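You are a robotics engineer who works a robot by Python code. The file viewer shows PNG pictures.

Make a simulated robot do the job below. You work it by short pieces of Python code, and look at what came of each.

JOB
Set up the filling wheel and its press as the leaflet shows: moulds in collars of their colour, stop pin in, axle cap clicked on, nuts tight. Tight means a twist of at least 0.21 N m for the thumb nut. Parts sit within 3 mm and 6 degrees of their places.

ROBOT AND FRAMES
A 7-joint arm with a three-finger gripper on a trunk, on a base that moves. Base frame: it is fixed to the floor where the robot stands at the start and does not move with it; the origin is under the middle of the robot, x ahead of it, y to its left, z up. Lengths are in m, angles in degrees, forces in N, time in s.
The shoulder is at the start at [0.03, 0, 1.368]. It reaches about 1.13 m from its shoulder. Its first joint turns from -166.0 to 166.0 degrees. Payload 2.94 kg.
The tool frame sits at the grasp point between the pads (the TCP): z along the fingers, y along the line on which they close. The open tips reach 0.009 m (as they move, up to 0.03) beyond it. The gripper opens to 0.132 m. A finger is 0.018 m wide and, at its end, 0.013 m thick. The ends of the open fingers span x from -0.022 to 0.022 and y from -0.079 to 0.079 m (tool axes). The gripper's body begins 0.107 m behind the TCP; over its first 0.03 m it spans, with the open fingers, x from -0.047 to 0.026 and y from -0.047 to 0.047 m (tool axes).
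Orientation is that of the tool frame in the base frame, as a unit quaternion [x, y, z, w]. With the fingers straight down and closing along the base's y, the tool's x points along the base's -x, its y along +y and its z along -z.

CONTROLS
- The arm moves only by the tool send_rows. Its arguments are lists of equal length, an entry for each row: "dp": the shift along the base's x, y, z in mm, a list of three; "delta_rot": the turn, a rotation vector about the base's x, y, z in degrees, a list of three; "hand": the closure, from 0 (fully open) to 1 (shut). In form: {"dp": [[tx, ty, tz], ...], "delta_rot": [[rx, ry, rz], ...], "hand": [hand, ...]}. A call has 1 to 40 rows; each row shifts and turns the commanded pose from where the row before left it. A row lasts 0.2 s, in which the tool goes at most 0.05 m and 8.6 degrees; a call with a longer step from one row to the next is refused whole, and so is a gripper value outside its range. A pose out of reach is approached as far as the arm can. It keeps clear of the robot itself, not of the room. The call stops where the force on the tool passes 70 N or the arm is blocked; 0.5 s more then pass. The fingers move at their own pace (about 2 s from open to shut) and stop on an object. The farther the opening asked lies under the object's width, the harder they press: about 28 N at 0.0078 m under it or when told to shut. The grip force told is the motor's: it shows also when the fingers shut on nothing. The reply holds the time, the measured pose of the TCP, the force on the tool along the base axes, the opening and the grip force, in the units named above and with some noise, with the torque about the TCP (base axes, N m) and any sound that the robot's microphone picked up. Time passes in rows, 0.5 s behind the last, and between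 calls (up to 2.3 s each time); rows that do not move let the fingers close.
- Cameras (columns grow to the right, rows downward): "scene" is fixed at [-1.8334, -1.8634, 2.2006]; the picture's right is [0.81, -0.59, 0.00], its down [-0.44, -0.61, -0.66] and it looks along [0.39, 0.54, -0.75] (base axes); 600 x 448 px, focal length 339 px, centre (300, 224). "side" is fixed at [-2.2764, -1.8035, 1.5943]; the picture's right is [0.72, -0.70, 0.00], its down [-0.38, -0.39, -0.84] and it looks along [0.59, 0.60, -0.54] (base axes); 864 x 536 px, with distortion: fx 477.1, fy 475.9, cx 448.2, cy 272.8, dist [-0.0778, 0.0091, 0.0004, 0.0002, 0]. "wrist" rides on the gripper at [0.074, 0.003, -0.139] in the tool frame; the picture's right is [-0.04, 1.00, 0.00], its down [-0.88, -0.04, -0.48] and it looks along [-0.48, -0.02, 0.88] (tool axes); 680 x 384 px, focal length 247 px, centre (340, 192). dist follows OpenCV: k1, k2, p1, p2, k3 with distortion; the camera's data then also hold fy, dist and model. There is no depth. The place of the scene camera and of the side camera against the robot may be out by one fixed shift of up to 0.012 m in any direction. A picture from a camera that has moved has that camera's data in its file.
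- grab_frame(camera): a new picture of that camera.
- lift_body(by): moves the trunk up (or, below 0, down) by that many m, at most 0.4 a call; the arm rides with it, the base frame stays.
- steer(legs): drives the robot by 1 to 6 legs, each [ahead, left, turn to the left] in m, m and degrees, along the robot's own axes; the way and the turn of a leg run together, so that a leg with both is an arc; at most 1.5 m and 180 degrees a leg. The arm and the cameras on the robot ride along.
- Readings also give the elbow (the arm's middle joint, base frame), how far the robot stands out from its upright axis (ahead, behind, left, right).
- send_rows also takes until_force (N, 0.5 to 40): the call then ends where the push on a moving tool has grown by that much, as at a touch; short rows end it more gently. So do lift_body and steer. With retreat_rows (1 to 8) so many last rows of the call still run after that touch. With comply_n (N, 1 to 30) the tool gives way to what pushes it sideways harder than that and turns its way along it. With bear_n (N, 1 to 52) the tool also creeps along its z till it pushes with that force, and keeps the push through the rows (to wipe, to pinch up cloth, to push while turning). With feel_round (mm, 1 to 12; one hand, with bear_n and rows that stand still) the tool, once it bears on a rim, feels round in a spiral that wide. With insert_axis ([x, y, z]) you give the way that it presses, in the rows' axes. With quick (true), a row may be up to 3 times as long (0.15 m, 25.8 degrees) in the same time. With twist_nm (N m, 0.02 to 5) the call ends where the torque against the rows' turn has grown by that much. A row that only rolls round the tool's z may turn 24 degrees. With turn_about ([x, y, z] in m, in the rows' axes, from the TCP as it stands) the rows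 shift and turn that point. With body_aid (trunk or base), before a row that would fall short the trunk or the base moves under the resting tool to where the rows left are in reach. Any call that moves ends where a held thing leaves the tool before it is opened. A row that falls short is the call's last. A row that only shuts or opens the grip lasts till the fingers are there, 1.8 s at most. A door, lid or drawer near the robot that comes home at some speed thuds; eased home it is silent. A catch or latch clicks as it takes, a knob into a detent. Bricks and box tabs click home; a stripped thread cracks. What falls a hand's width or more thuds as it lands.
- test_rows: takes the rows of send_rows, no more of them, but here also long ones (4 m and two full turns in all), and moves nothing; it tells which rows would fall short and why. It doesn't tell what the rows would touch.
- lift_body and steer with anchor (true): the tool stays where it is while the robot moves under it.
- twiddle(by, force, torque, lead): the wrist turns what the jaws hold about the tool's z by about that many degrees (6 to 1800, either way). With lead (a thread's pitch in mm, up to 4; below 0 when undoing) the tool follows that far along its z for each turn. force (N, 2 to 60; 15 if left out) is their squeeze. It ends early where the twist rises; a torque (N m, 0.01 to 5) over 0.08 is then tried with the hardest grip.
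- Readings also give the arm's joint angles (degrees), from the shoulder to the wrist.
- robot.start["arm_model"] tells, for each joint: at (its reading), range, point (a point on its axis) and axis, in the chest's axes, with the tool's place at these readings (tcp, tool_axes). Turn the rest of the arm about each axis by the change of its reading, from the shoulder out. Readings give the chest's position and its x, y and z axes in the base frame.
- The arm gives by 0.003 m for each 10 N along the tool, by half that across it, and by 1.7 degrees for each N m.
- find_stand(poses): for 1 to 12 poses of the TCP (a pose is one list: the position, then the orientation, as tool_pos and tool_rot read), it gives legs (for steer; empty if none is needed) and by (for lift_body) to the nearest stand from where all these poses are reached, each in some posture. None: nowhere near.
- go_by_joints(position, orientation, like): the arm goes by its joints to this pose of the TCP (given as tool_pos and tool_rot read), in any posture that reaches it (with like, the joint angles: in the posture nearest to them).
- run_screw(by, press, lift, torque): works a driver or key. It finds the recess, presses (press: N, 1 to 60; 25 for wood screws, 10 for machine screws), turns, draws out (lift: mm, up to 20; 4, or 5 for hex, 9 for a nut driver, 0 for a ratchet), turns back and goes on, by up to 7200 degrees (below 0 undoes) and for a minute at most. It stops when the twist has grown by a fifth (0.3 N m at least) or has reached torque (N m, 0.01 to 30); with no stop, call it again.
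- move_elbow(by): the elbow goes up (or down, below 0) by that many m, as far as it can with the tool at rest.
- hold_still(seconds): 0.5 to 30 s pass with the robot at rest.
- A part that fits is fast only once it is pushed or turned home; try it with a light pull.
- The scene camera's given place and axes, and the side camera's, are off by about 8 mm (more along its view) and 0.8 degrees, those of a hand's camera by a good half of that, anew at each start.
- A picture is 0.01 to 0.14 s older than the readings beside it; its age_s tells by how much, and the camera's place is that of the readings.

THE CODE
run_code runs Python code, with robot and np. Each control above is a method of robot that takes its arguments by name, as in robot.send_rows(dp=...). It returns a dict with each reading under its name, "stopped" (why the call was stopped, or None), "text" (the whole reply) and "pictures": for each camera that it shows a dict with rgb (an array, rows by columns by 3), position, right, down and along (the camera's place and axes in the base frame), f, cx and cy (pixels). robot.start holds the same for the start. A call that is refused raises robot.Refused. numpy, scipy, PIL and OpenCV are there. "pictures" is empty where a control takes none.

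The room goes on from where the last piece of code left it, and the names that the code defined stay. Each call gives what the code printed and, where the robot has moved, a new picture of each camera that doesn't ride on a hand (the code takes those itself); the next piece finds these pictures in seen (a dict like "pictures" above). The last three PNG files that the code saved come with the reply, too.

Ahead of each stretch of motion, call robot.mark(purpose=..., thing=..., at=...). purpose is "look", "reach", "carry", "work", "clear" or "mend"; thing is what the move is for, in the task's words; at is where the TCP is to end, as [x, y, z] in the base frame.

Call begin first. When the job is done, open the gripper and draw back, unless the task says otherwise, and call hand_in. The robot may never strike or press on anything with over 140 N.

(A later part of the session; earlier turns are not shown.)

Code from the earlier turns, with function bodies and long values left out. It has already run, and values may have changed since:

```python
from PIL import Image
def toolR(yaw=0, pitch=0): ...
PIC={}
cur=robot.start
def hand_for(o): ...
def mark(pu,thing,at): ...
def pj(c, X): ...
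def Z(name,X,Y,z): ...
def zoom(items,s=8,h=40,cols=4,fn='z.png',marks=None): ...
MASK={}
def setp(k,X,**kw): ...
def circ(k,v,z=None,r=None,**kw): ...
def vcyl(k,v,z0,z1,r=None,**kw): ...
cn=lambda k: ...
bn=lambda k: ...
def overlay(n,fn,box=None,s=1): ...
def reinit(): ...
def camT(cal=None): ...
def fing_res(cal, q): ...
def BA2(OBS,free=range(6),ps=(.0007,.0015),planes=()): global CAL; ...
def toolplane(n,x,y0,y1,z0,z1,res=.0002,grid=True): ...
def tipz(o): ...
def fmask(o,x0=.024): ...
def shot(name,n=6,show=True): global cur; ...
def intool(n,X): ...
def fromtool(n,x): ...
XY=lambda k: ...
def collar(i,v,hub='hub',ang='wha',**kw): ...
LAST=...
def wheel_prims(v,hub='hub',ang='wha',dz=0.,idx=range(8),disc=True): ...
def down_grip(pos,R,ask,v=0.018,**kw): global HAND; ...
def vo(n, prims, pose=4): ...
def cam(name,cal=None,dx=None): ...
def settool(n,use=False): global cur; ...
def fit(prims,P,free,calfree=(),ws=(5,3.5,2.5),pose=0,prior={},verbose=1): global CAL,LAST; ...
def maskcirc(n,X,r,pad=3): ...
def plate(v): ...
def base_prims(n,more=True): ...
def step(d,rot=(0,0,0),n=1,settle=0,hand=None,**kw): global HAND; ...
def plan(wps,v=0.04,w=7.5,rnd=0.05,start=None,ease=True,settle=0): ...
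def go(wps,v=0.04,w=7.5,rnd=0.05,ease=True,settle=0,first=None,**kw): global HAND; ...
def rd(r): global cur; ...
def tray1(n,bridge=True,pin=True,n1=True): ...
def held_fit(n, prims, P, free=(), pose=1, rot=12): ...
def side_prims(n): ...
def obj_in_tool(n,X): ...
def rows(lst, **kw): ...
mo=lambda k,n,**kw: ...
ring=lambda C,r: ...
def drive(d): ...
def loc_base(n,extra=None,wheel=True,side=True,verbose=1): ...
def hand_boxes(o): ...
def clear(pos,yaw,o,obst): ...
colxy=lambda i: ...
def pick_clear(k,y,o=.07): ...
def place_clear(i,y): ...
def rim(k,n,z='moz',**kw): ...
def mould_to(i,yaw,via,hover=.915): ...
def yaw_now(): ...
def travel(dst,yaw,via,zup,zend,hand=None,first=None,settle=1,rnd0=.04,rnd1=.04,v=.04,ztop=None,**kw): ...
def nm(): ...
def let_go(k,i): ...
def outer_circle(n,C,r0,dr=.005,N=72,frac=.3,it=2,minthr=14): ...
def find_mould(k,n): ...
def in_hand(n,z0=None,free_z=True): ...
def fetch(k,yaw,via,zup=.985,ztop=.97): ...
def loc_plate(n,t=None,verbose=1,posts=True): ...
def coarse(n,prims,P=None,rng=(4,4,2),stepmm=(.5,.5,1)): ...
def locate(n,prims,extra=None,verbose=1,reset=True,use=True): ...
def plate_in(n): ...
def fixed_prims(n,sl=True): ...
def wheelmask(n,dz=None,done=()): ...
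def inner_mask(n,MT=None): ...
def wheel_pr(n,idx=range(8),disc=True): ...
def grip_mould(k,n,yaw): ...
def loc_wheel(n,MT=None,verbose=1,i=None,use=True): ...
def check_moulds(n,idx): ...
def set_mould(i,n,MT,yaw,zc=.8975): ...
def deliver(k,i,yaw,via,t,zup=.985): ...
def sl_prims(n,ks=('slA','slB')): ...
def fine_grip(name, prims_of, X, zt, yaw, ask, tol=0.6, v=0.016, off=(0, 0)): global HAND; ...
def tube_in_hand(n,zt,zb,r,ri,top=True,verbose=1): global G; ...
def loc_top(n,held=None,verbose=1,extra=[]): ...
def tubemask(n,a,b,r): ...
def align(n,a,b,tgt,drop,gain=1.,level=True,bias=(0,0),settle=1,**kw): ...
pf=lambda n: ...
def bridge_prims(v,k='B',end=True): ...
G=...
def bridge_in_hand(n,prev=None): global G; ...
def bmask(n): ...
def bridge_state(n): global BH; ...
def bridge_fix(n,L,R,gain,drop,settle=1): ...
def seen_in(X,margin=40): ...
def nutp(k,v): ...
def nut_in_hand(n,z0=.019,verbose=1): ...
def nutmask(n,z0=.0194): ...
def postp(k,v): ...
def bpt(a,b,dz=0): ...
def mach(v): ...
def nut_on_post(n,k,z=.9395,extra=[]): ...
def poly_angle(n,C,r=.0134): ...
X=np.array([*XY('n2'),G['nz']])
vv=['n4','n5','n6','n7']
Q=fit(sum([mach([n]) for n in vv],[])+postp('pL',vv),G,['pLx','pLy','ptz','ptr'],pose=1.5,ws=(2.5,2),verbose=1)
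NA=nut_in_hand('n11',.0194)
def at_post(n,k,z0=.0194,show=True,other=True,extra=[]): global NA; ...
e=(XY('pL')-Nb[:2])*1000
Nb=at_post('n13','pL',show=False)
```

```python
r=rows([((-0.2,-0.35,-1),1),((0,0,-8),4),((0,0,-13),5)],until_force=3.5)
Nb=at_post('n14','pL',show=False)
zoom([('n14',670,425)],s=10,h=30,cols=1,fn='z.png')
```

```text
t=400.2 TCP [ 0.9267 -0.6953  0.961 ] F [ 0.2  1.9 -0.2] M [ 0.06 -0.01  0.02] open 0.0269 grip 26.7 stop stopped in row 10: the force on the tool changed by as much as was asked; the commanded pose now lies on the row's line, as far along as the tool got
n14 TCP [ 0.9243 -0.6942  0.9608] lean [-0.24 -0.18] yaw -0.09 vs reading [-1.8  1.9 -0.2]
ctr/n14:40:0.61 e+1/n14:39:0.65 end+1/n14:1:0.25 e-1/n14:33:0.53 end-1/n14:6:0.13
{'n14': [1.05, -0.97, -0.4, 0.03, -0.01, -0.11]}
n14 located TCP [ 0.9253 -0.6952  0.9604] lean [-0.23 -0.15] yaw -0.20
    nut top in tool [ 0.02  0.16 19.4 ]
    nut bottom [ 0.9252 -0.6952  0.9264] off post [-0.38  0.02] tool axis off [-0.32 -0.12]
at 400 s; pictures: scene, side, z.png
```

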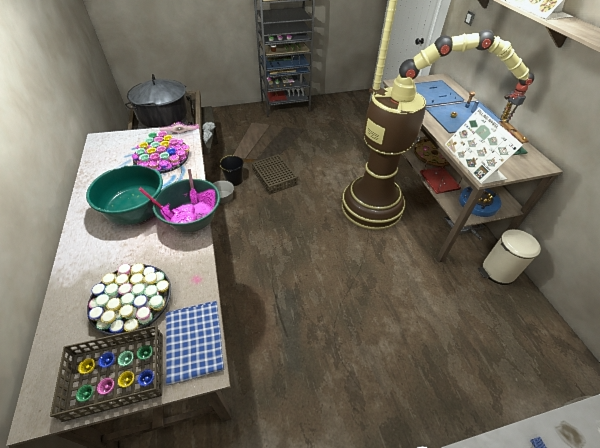

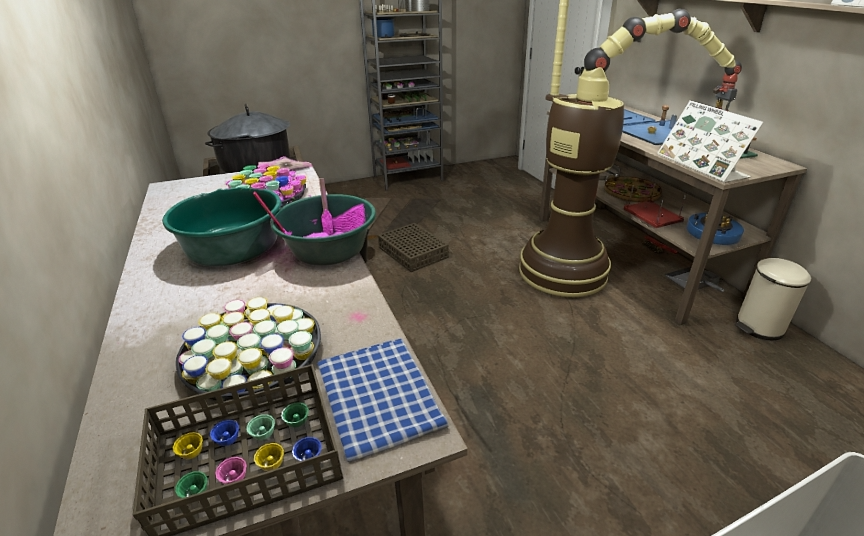

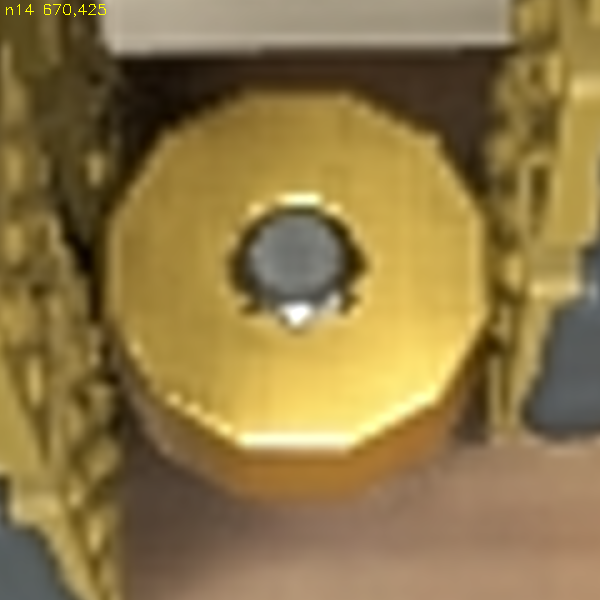

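```python
mark('work','thumb nut',(*XY('pL'),0.956))
r=robot.twiddle(by=1500,force=15,torque=0.29,lead=1.25);rd(r);print(r['joint angles'])
HAND=hand_for(r['opening'])
shot('n15',show=False)
Q=nut_on_post('n15','pL',z=.937)
overlay('n15','ov.png')
zoom([('n8',670,425),('n15',670,425)],s=10,h=30,cols=2,fn='z.png')
```

```text
t=459.7 TCP [ 0.9274 -0.6962  0.9535] F [-0.1 -0.3  0.1] M [ 0.    0.   -0.02] open 0.0413 grip 0.0 stop None
   ['fingers rolled: 1070.0', 'strokes: 7']
[41.3, 47.7, 21.4, 57.5, 0.6, 53.8, 152.2]
n15 TCP [ 0.9255 -0.6962  0.9539] lean [-0.59  0.53] yaw -170.82 vs reading [-1.7  0.7  0.4]
ctr/n15:35:0.38 e+1/n15:26:0.72 end+1/n15:8:0.38 e-1/n15:40:0.52 end-1/n15:8:0.44
{'n15': [0.07, 0.77, 0.38, -0.02, 0.0, -0.04]}
n15 located TCP [ 0.9256 -0.6954  0.9542] lean [-0.59  0.51] yaw -170.86
tx=0.9252(0.2) ty=-0.6954(0.1) tz=0.9360(0.3)
points 48, rms 0.62
    nut top in tool [-0.24  0.1  18.2 ] gap under nut -0.4 mm
at 460 s; pictures: scene, side, ov.png, z.png
```

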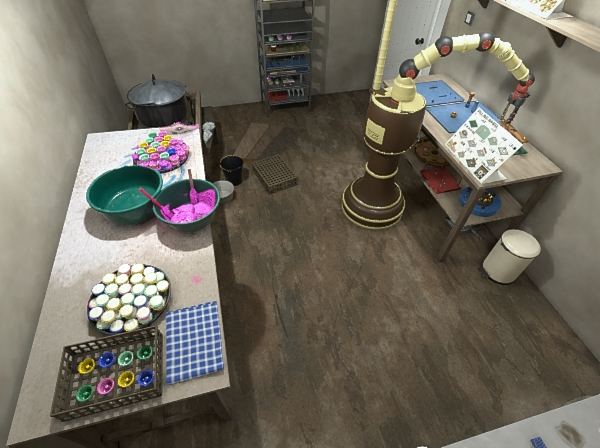

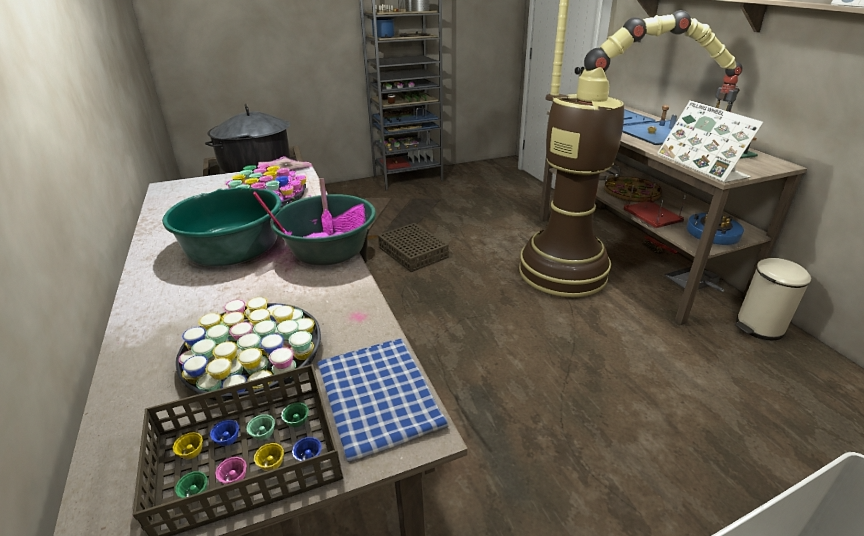

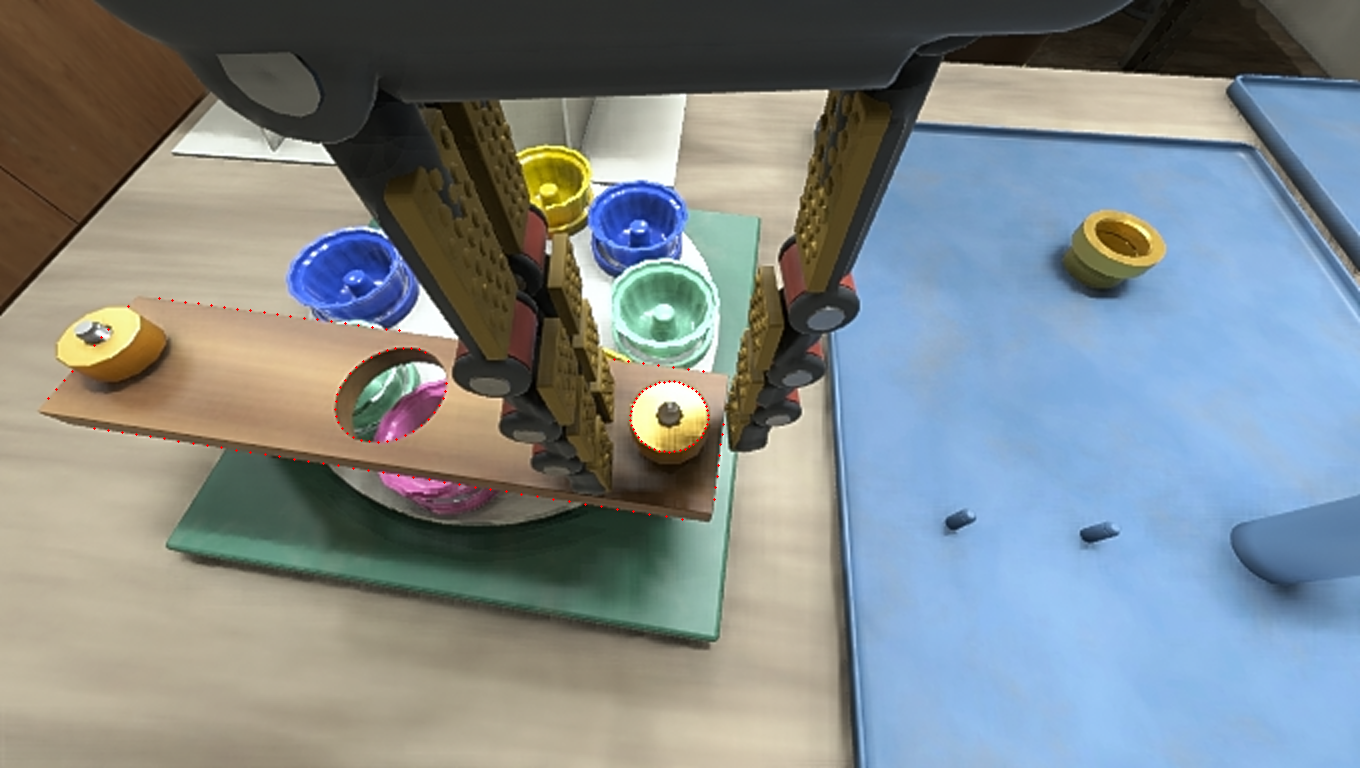

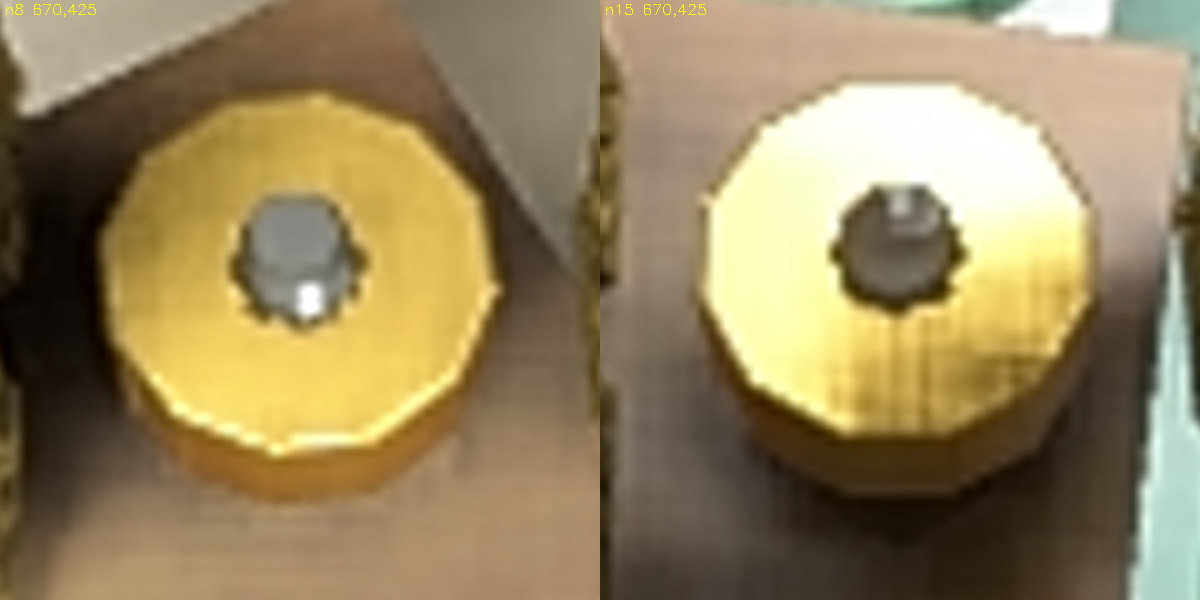

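```python
rows([((0,0,2.3),1)])
r=robot.twiddle(by=540,force=15,torque=0.29,lead=1.25);rd(r);print(r['joint angles'])
HAND=hand_for(r['opening'])
shot('n16',show=False)
Q=nut_on_post('n16','pL',z=.9365)
overlay('n16','ov.png')
zoom([('n8',670,425),('n16',670,425)],s=10,h=30,cols=2,fn='z.png')
```

```text
t=460.2 TCP [ 0.9273 -0.6953  0.9564] F [ 0.8 -0.4  0.3] M [ 0.02 -0.01 -0.03] open 0.0413 grip 0.1 stop None
t=479.9 TCP [ 0.9265 -0.6965  0.9575] F [ 0.3  0.2 -0.3] M [-0.01 -0.02  0.01] open 0.0407 grip 0.1 stop the twist at the wrist rose to the torque asked for
   ['fingers rolled: 20.0', 'strokes: 2', 'stopped: the twist at the wrist rose to the torque asked for']
[41.3, 47.5, 21.4, 57.4, 0.4, 54.3, 6.8]
n16 TCP [ 0.9249 -0.6963  0.9568] lean [-0.83  0.62] yaw -25.43 vs reading [-1.4  0.9 -0.7]
ctr/n16:33:0.58 e+1/n16:40:0.61 end+1/n16:8:0.78 e-1/n16:28:0.37 end-1/n16:8:0.57
{'n16': [0.67, 0.65, 0.77, 0.03, -0.01, -0.05]}
n16 located TCP [ 0.9255 -0.6956  0.9575] lean [-0.83  0.65] yaw -25.48
tx=0.9255(0.1) ty=-0.6949(0.1) tz=0.9364(0.4)
points 48, rms 0.61
    nut top in tool [-0.1   0.53 21.14] gap under nut -0.0 mm
at 480 s; pictures: scene, side, ov.png, z.png
```

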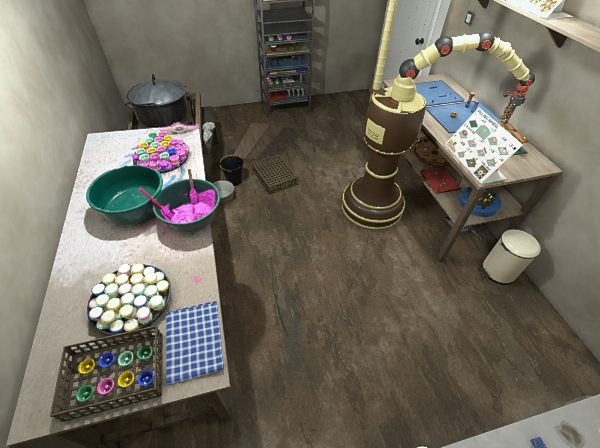

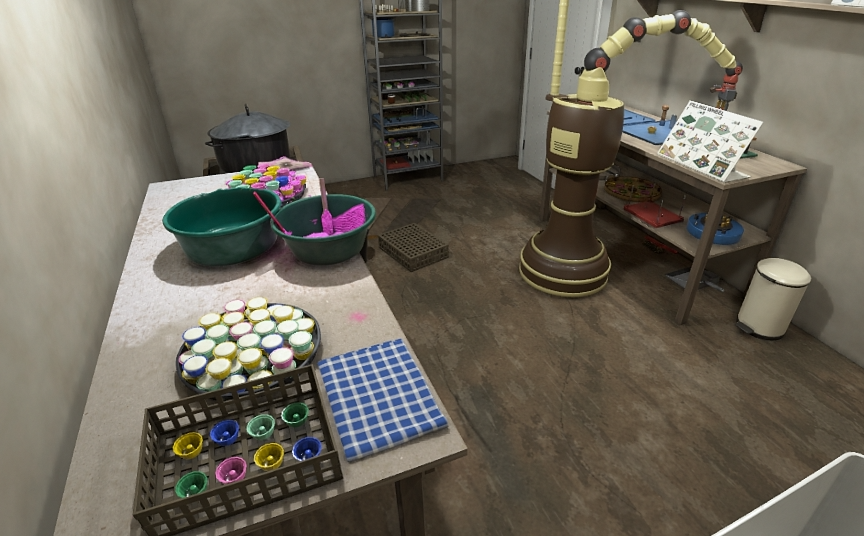

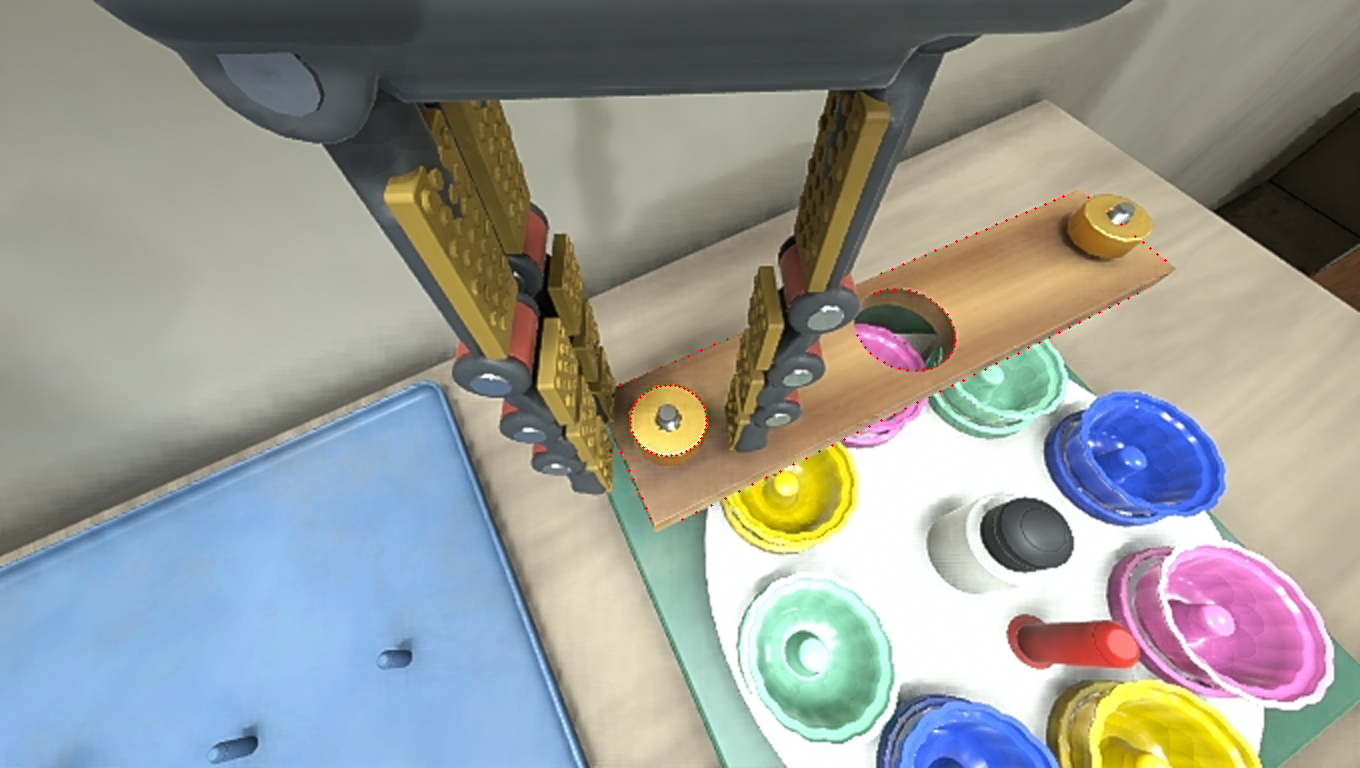

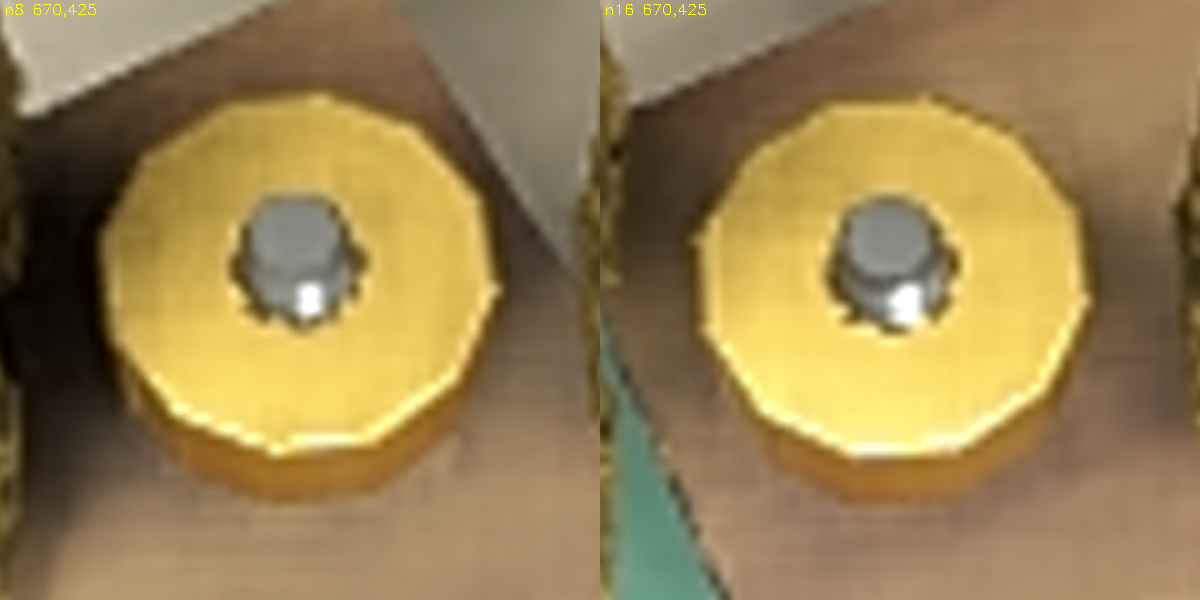

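```python
sb=seen_in([*XY('bu'),.85],60);ss=seen_in([*XY('spr'),.89],60);print(sb);print(ss)
def free_view(lst,X):
    out=[]
    for n,u,d in lst:
        m=fmask(PIC[n]['open']);uv=pj(cam(n),np.array(X)).astype(int);uv=np.clip(uv,0,[1359,767])
        if not m[uv[:,1],uv[:,0]].any(): out.append((n,u,d))
    return out
fb=free_view(sb,np.r_[ring((*XY('bu'),.857),.025),ring((*XY('bu'),.826),.02)]);fs=free_view(ss,np.r_[ring((*XY('spr'),.906),.016),ring((*XY('spr'),.826),.016)])
print([(n,d) for n,u,d in fb]);print([(n,d) for n,u,d in fs])
fb=sorted(fb,key=lambda q:q[2]);fs=sorted(fs,key=lambda q:q[2])
zoom([(n,*u) for n,u,d in fb[:12]],s=3,h=56,cols=4,fn='z.png')
zoom([(n,*pj(cam(n),np.array([[*XY('spr'),.875]]))[0]) for n,u,d in fs[:12]],s=2,h=85,cols=4,fn='z2.png')
```

```text
[('p4', [503.0, 569.0], 0.32), ('q1', [1234.0, 548.0], 0.214), ('c0', [289.0, 578.0], 0.268), ('m11', [552.0, 316.0], 0.23), ('m12', [524.0, 274.0], 0.202), ('m23', [943.0, 467.0], 0.192), ('m24', [981.0, 438.0], 0.168), ('m27', [765.0, 280.0], 0.236), ('m28', [781.0, 244.0], 0.212), ('n15', [1118.0, 241.0], 0.33)]
[('p4', [516.0, 291.0], 0.378), ('p5', [1132.0, 631.0], 0.248), ('q1', [1159.0, 168.0], 0.271), ('q2', [1222.0, 94.0], 0.238), ('q3', [121.0, 105.0], 0.319), ('c0', [370.0, 253.0], 0.325), ('m23', [363.0, 575.0], 0.137), ('m24', [291.0, 553.0], 0.112), ('m27', [269.0, 305.0], 0.18), ('m28', [217.0, 254.0], 0.158), ('m31', [961.0, 703.0], 0.121), ('v1', [272.0, 477.0], 0.196), ('v2', [200.0, 445.0], 0.168), ('v3', [199.0, 451.0], 0.167), ('v7', [451.0, 466.0], 0.198), ('v8', [410.0, 434.0], 0.171), ('v9', [409.0, 432.0], 0.171), ('v10', [112.0, 558.0], 0.272), ('v11', [109.0, 556.0], 0.269)]
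[('p4', 0.32), ('q1', 0.214), ('c0', 0.268), ('m23', 0.192), ('m24', 0.168), ('n15', 0.33)]
[('p4', 0.378), ('p5', 0.248), ('q1', 0.271), ('q2', 0.238), ('q3', 0.319), ('m23', 0.137), ('m24', 0.112), ('m31', 0.121), ('v1', 0.196), ('v2', 0.168), ('v3', 0.167), ('v7', 0.198), ('v8', 0.171), ('v9', 0.171), ('v10', 0.272), ('v11', 0.269)]
at 480 s; pictures: z.png, z2.png
```

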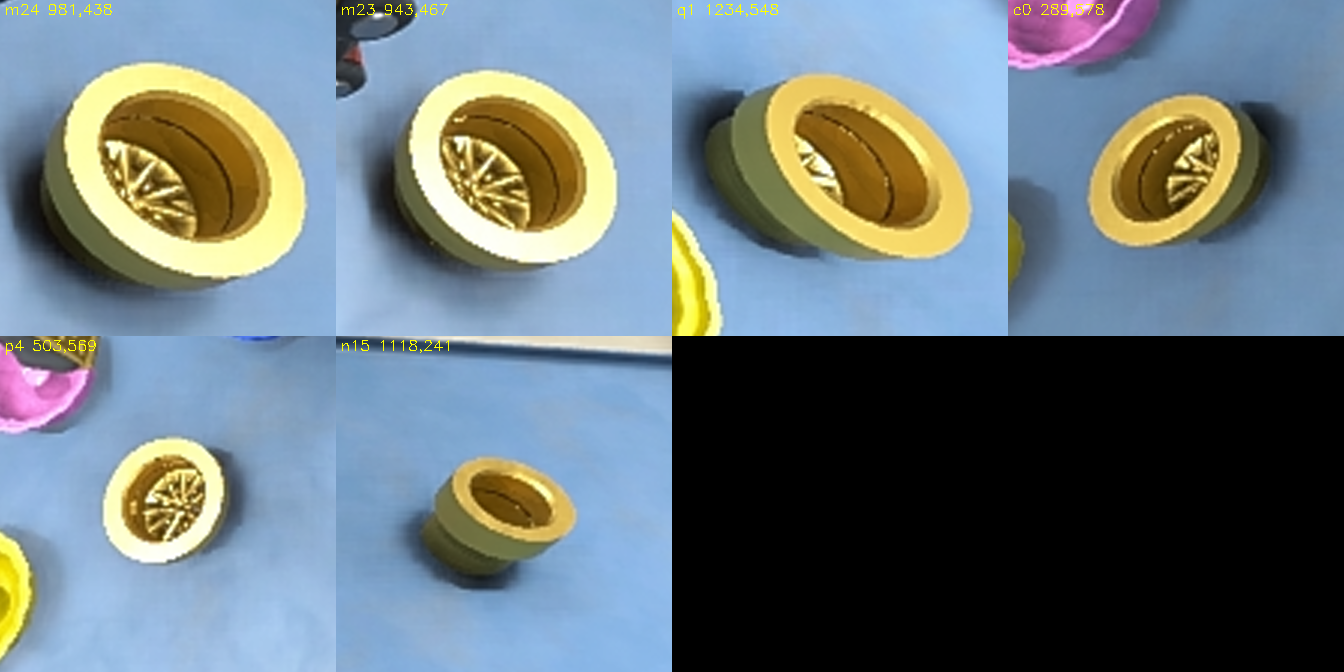

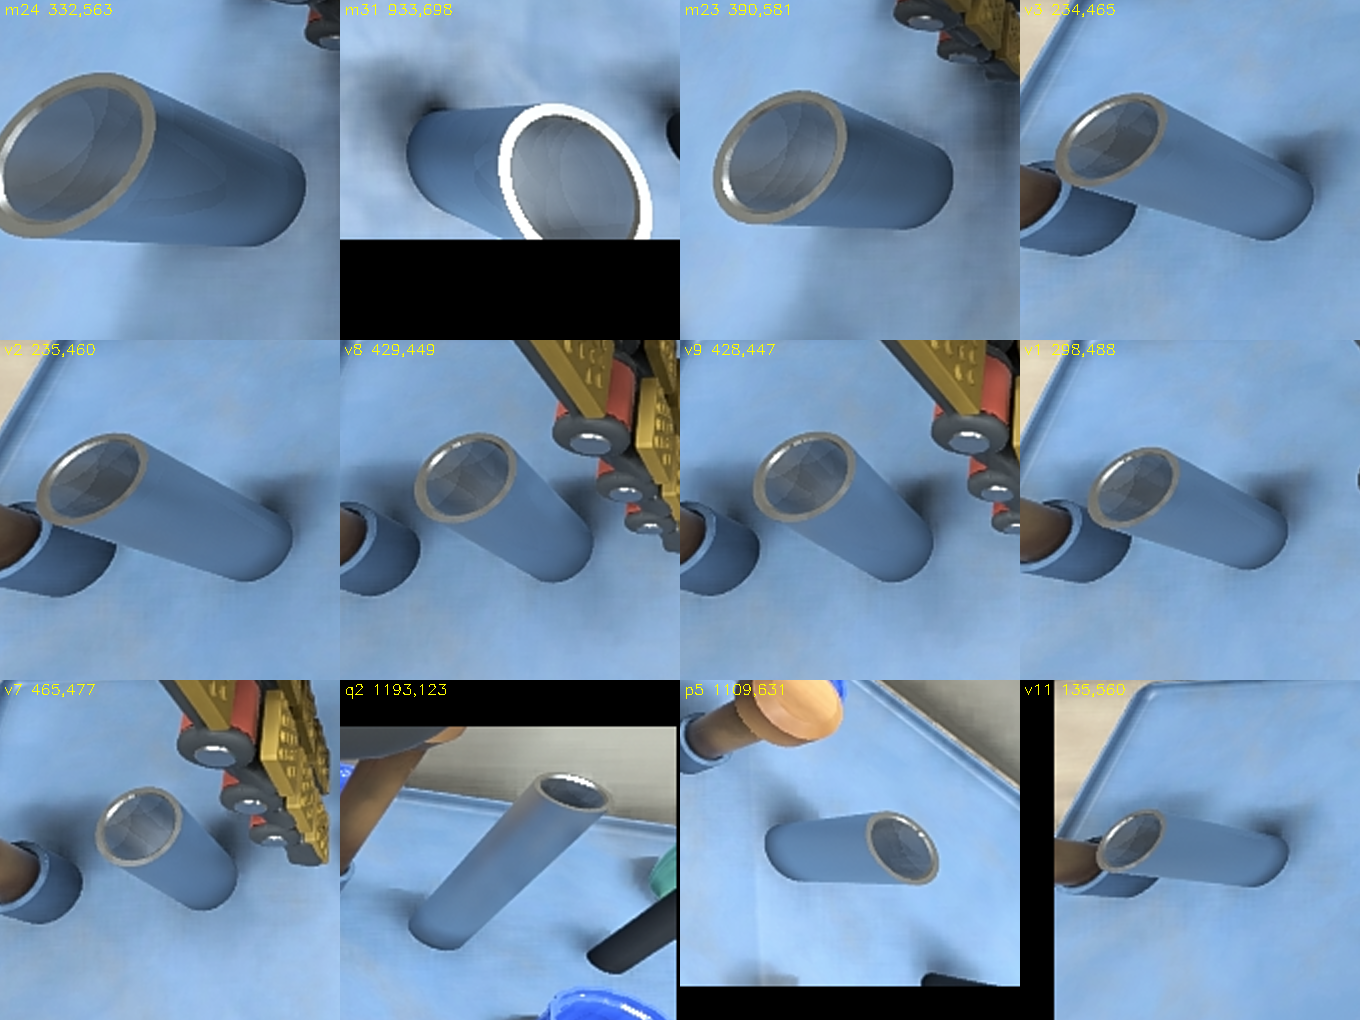

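```python
import os,glob
print(sorted(glob.glob('*.png'),key=os.path.getmtime)[:40])
for n in ['p0','p1','p2','p3']: print(n,PIC[n]['TP'])
vb=['m24','m23','q1','c0','p4','n15']
G.update(buri=.0165,buf=.845,bub=.826,bunr=.0195)
Q=fit([circ('bu',vb,n=48)],G,['bux','buy','buz','bur'],pose=1.0,ws=(4,3,2.5),verbose=2)
for r0 in(.0155,.0175):
    Q['buri']=r0;Q1=fit([circ('bu',vb[:3],r='buri',n=32)],Q,['buri'],ws=(2,2),verbose=1)
Q=fit([circ('bu',vb,z='buf',side='near',lim=.3)],Q,['buf'],ws=(4,3,2.5),verbose=1)
G.update({k:Q[k] for k in['bux','buy','buz','bur','buf']})
mk={n:[pj(cam(n),ring((*XY('bu'),z),r)) for z,r in((G['buz'],G['bur']),(G['buf'],G['bur']),(G['buz'],.0175),(.8255,.0195))] for n in vb}
zoom([(n,*pj(cam(n),np.array([[*XY('bu'),.845]]))[0]) for n in ['m24','q1','n15','c0']],s=6,h=56,cols=2,fn='z.png',marks=mk)
```

```text
['w.png', 's.png', 'p1.png', 'p2.png', 'l.png', 'c.png', 'p3.png', 'p4.png', 'p5.png', 'o3.png', 'f.png', 's1.png', 'o2.png', 's2.png', 's3.png', 's4.png', 's6.png', 'w1.png', 'a.png', 'b.png', 'w3.png', 'w4.png', 'w5.png', 'q1.png', 'q3.png', 'c1.png', 'c3.png', 'm1.png', 'm2.png', 'm3.png', 'bad.png', 'm13.png', 'm17.png', 'm21.png', 'm25.png', 'm29.png', 'm33.png', 'm37.png', 'v1.png', 'v4.png']
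p0 [ 0.1631 -0.4805  1.1578]
p1 [ 0.3274 -0.9383  1.1566]
p2 [ 0.4887 -1.0494  0.9868]
p3 [ 0.8013 -0.8392  1.0547]
bux=0.7222(0.2) buy=-0.4212(0.2) buz=0.8562(0.3) bur=0.0250(0.0)
bu/m24:48:0.29 bu/m23:48:0.34 bu/q1:48:0.25 bu/c0:48:0.22 bu/p4:48:0.42 bu/n15:48:0.39
{'c0': [0.88, -0.02, 0.03, 0.0, -0.02, -0.01], 'm23': [-0.42, -0.25, -0.37, 0.0, -0.0, 0.0], 'm24': [0.24, -1.12, -0.07, -0.01, -0.01, 0.01], 'n15': [-0.01, 0.67, 1.23, 0.04, 0.03, -0.01], 'p4': [-0.48, -0.21, -0.47, -0.01, 0.01, 0.0], 'q1': [-0.21, 0.94, -0.35, 0.02, 0.01, 0.0]}
buri=0.0155(0.0)
points 72, rms 0.91
buri=0.0179(0.0)
points 94, rms 0.37
buf=0.8444(0.1)
points 108, rms 0.30
at 480 s; pictures: z.png
```

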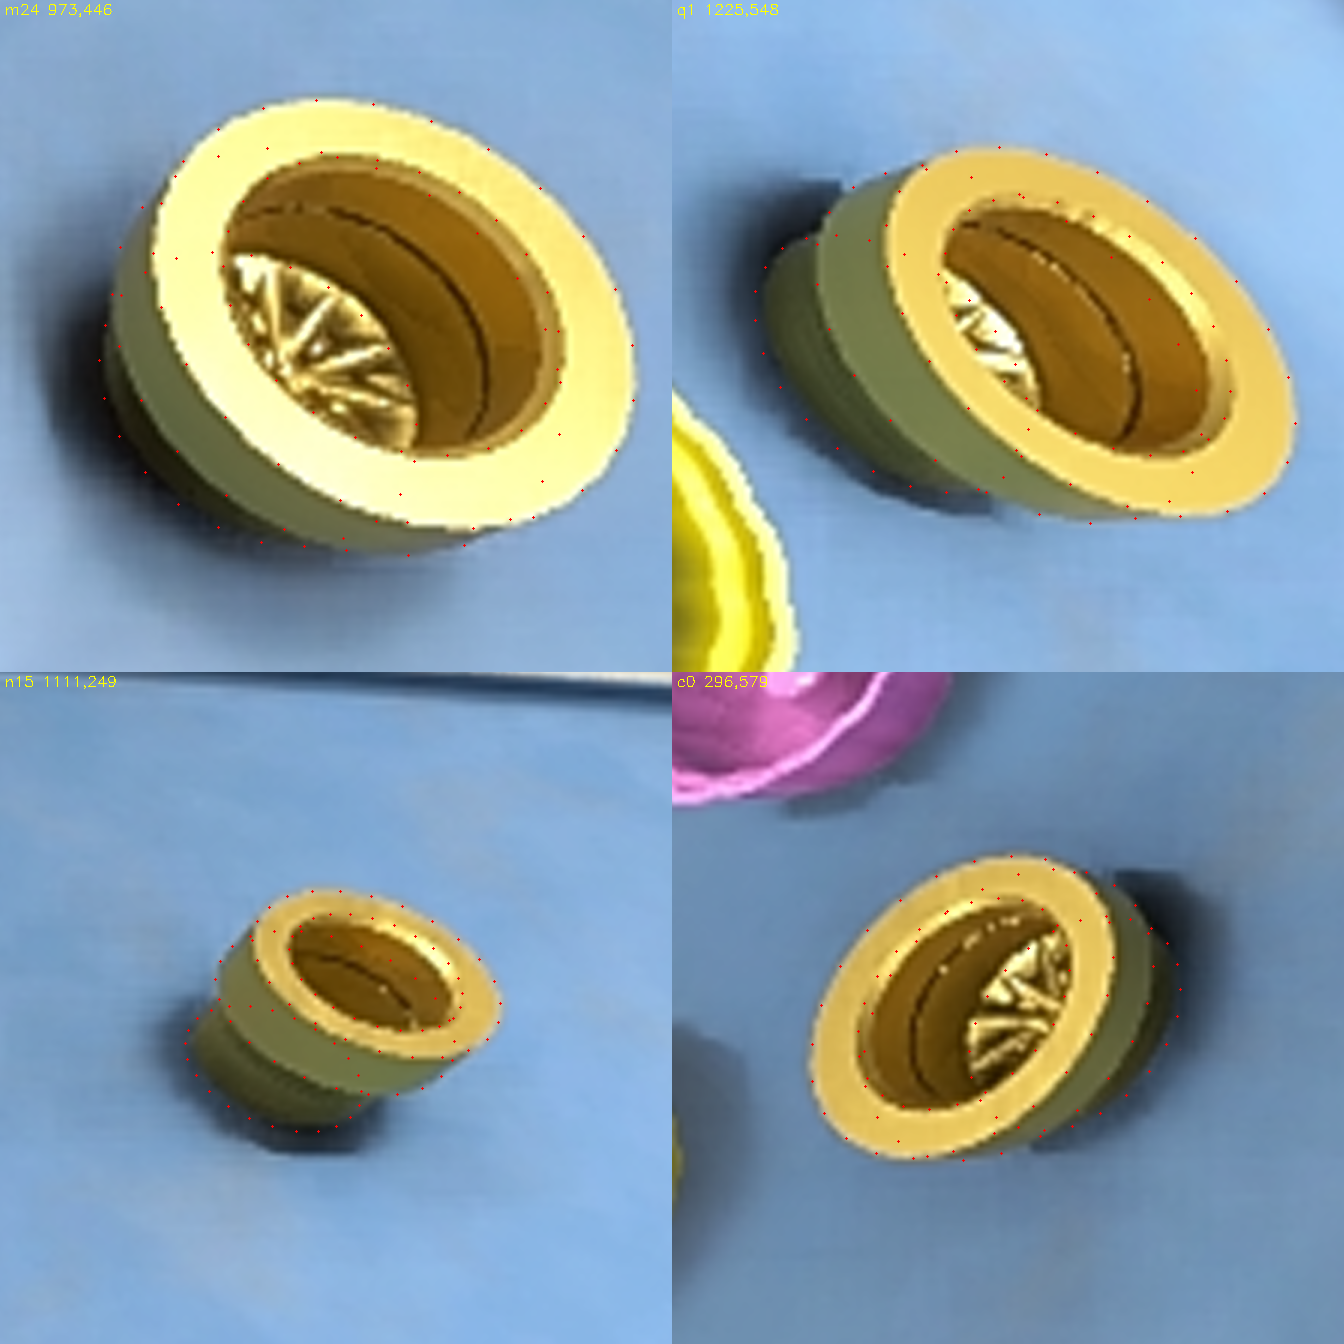

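View l.png

```text
The path l.png is not an absolute path, it should start with `/`. Maybe you meant /l.png?
```

```python
print(os.getcwd())
im=Image.open('l.png');print(im.size);im.save('leaf_again.png')
Image.open('p2.png').save('leaf_again2.png')
```

```text
/workdir/runs/start0
(1413, 1019)
at 480 s; pictures: leaf_again.png, leaf_again2.png
```

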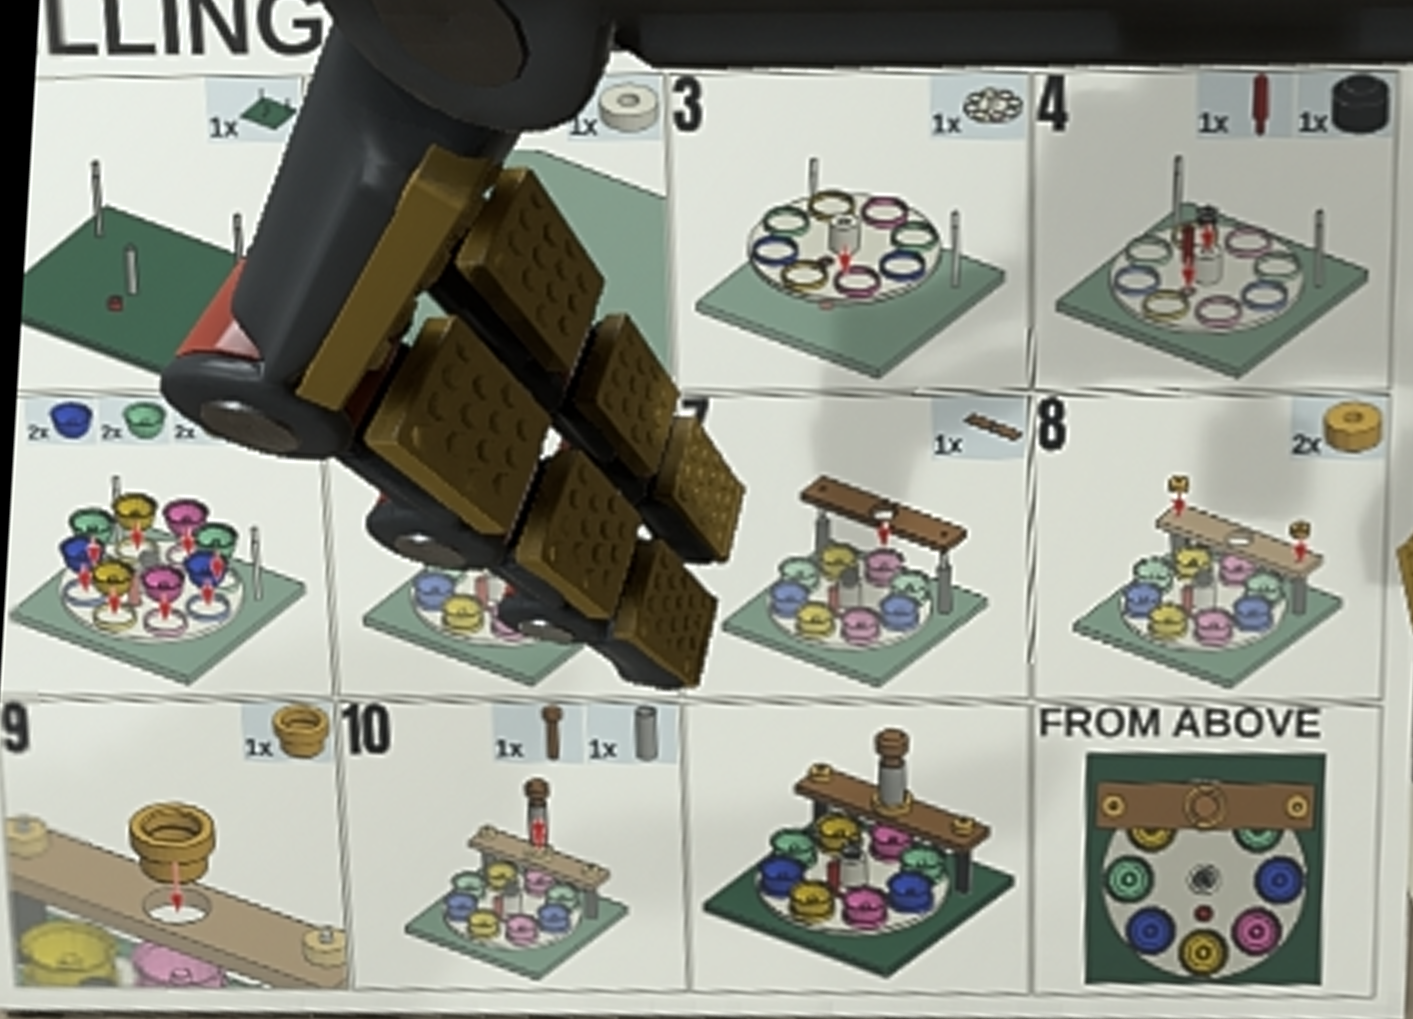

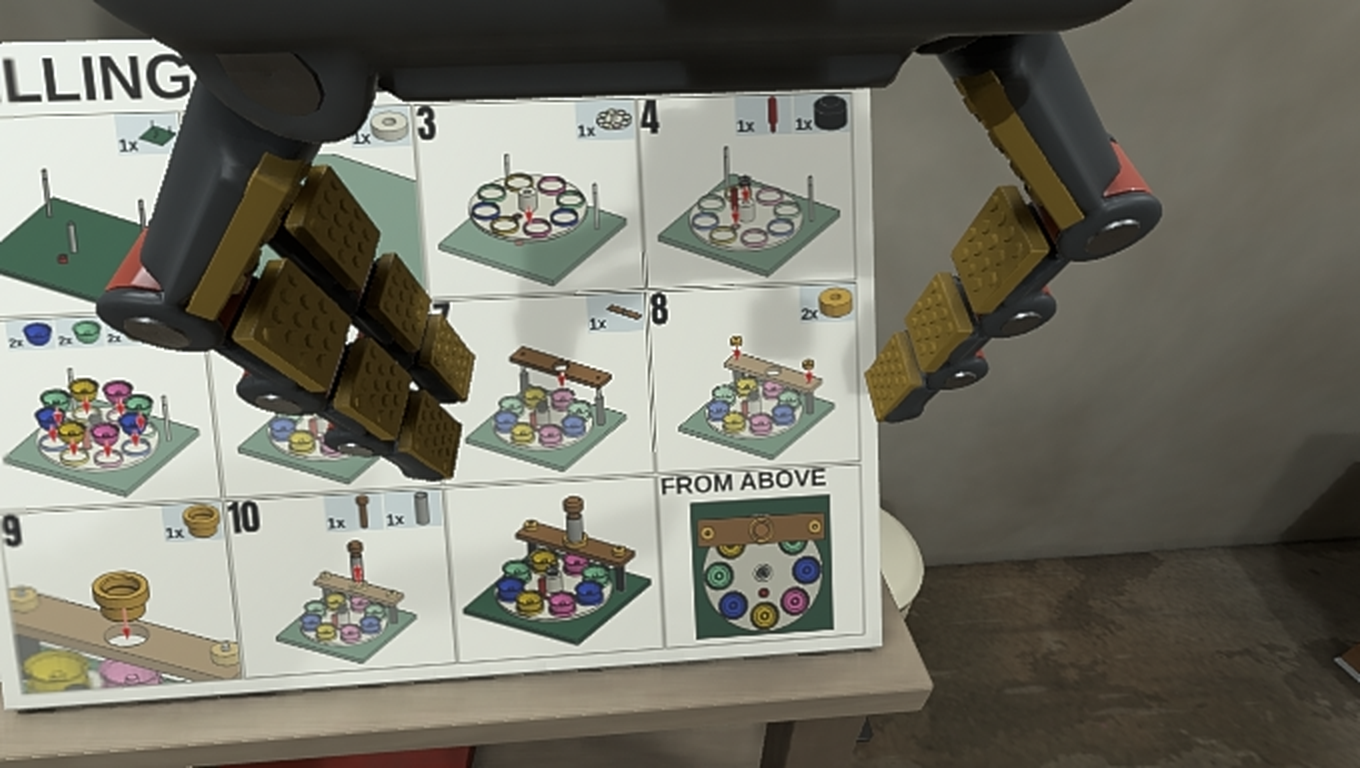

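```python
G['buri']=.0179
settool('n16',True)
mark('reach','brass bush',(*XY('bu'),0.877))
travel(XY('bu'),0,[],1.0,0.915,hand=0.068,ztop=0.985,settle=2,rnd0=.025)
shot('u1',show=False)
def bushp(v): return [circ('bu',v,n=48),circ('bu',v,r='buri',n=24)]
locate('u1',bushp(['u1']),verbose=2);X=np.array([*XY('bu'),G['buz']]);print(intool('u1',X)*1000)
overlay('u1','ov.png')
```

```text
n16 located TCP [ 0.9255 -0.6956  0.9575] lean [-0.83  0.65] yaw -25.48
t=484.2 TCP [ 0.7239 -0.4213  0.9152] F [-0.3  0.1 -0.1] M [ 0.01  0.01 -0.02] open 0.0678 grip 0.2 stop None
   rows 17 off target [ 1.6 -0.1  0.2] j [18.3, 18.7, 40.9, 94.2, -0.4, 25.7, 4.6]
u1 TCP [ 0.7234 -0.4211  0.916 ] lean [ 0.25 -0.17] yaw 0.45 vs reading [-0.4  0.3  0.8]
bu/u1:48:0.35 bu/u1:22:0.56
{'u1': [-0.14, -0.67, -0.48, -0.01, 0.0, -0.0]}
u1 located TCP [ 0.7232 -0.4218  0.9155] lean [ 0.25 -0.18] yaw 0.45
[ 1.2572  0.8201 59.352 ]
at 484 s; pictures: scene, side, ov.png
```

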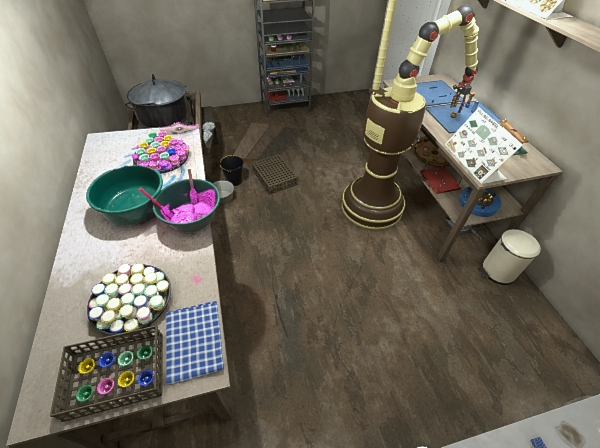

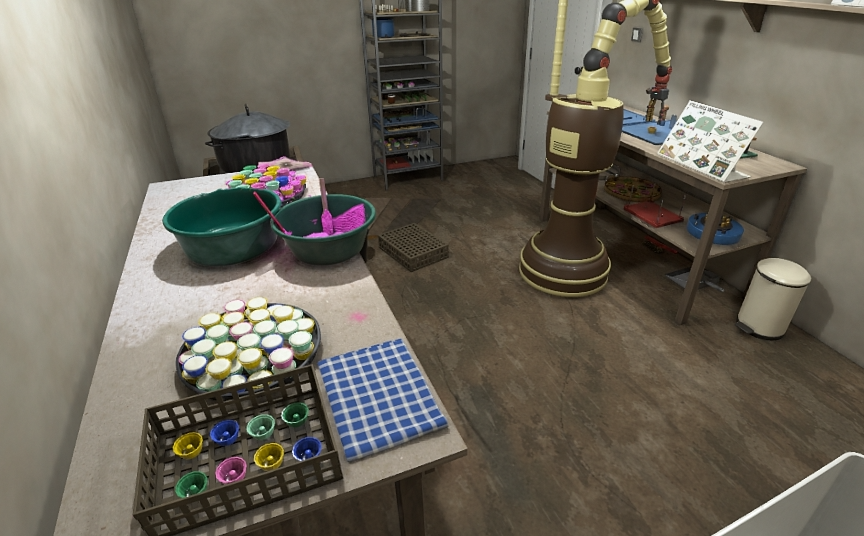

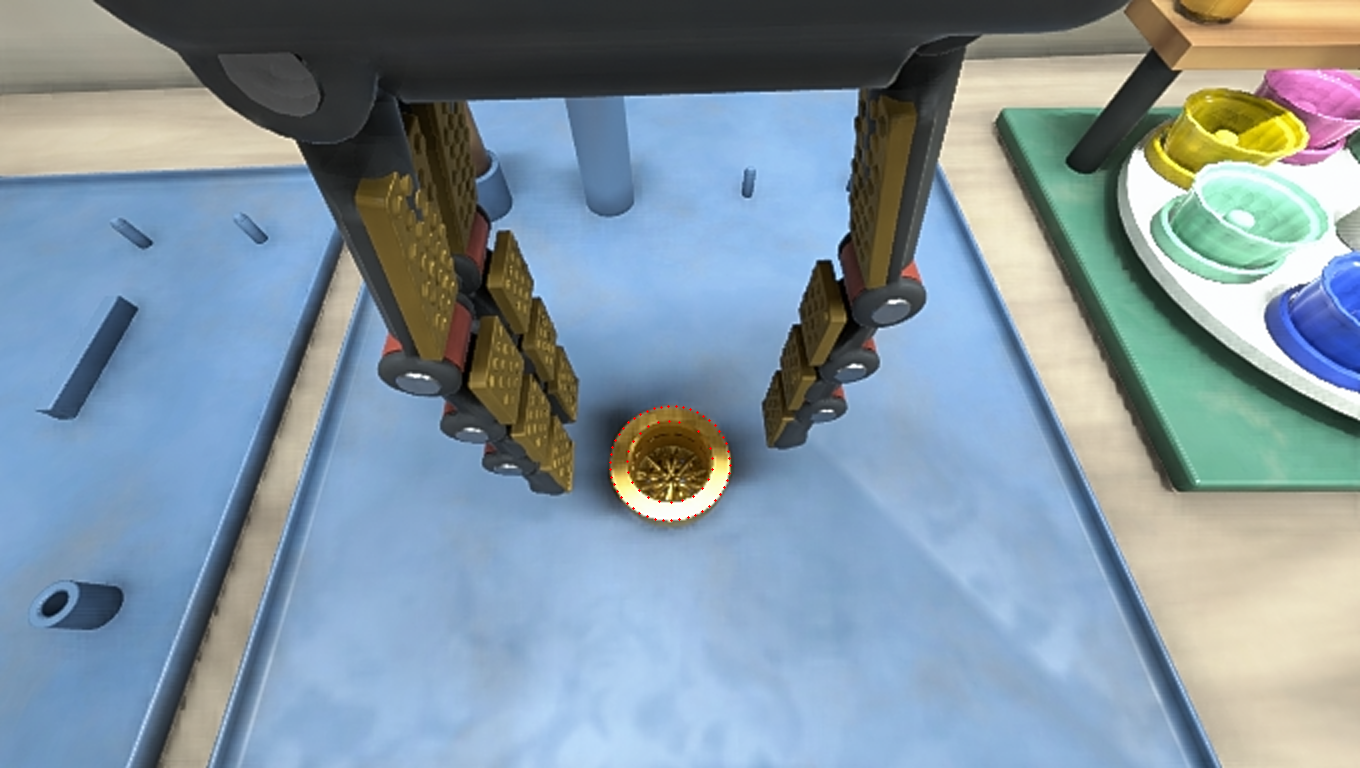

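```python
print(tipz(.048),tipz(.05),tipz(.06))
r=fine_grip('u2',lambda n:bushp([n]),X,0.8772,0,0.0425,tol=.7)
shot('u3',show=False)
def bush_in_hand(n,z0,verbose=1):
    m0=MASK[n];MASK[n]=m0*0;X=fromtool(n,(0,.0003,z0));Q=dict(G);Q.update(tx=X[0],ty=X[1],tz=X[2])
    pt=[circ('t',[n],r='buri',n=24),circ('t',[n],r='bur',side='far',lim=.45,n=64),circ('t',[n],r='bur',side='near',lim=.45,n=64)]
    Q0=coarse(n,pt,Q,rng=(3,2,0));Q['tx']-=Q0[0];Q['ty']-=Q0[1]
    Q=fit(pt,Q,['tx','ty','tz'],ws=(3,2.5),verbose=verbose,prior={'tz':(X[2],.0004)});MASK[n]=m0
    a=intool(n,[Q['tx'],Q['ty'],Q['tz']]);print('    bush top in tool',(a*1000).round(2));return a
BA=bush_in_hand('u3',PIC['u3']['TP'][2]-G['buz'])
overlay('u3','ov.png',box=(500,300,840,540),s=3)
```

```text
0.03054572095299528 0.030493564857295118 0.02996937773927323
t=485.5 TCP [ 0.7226 -0.4216  0.8764] F [0.2 0.4 0.7] M [-0.01  0.05  0.01] open 0.0678 grip 0.1 stop None
   rows 6 off target [ 0.4 -0.4 -0.8] j [18.6, 22.6, 42.4, 92.1, 0.8, 22.5, 3.8]
u2 TCP [ 0.7231 -0.4224  0.8759] lean [-0.    0.31] yaw -0.15 vs reading [ 0.2 -1.  -0.5]
points 71, rms 0.46
{'u2': [-0.75, 0.15, 1.17, 0.0, -0.01, 0.0]}
u2 located TCP [ 0.7224 -0.4223  0.8771] lean [0.   0.31] yaw -0.15
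    thing in tool [ 0.15  0.95 20.97]
t=487.4 TCP [ 0.7217 -0.4218  0.8765] F [ 0.2 -0.3 -0.1] M [ 0.03 -0.02 -0.02] open 0.049 grip 22.0 stop None
u3 TCP [ 0.7214 -0.421   0.8769] lean [-0.14  0.15] yaw -0.17 vs reading [0.  0.9 0.4]
tx=0.7219(0.1) ty=-0.4205(0.1) tz=0.8559(0.2)
points 65, rms 0.46
    bush top in tool [-0.54  0.48 20.99]
at 487 s; pictures: scene, side, ov.png
```

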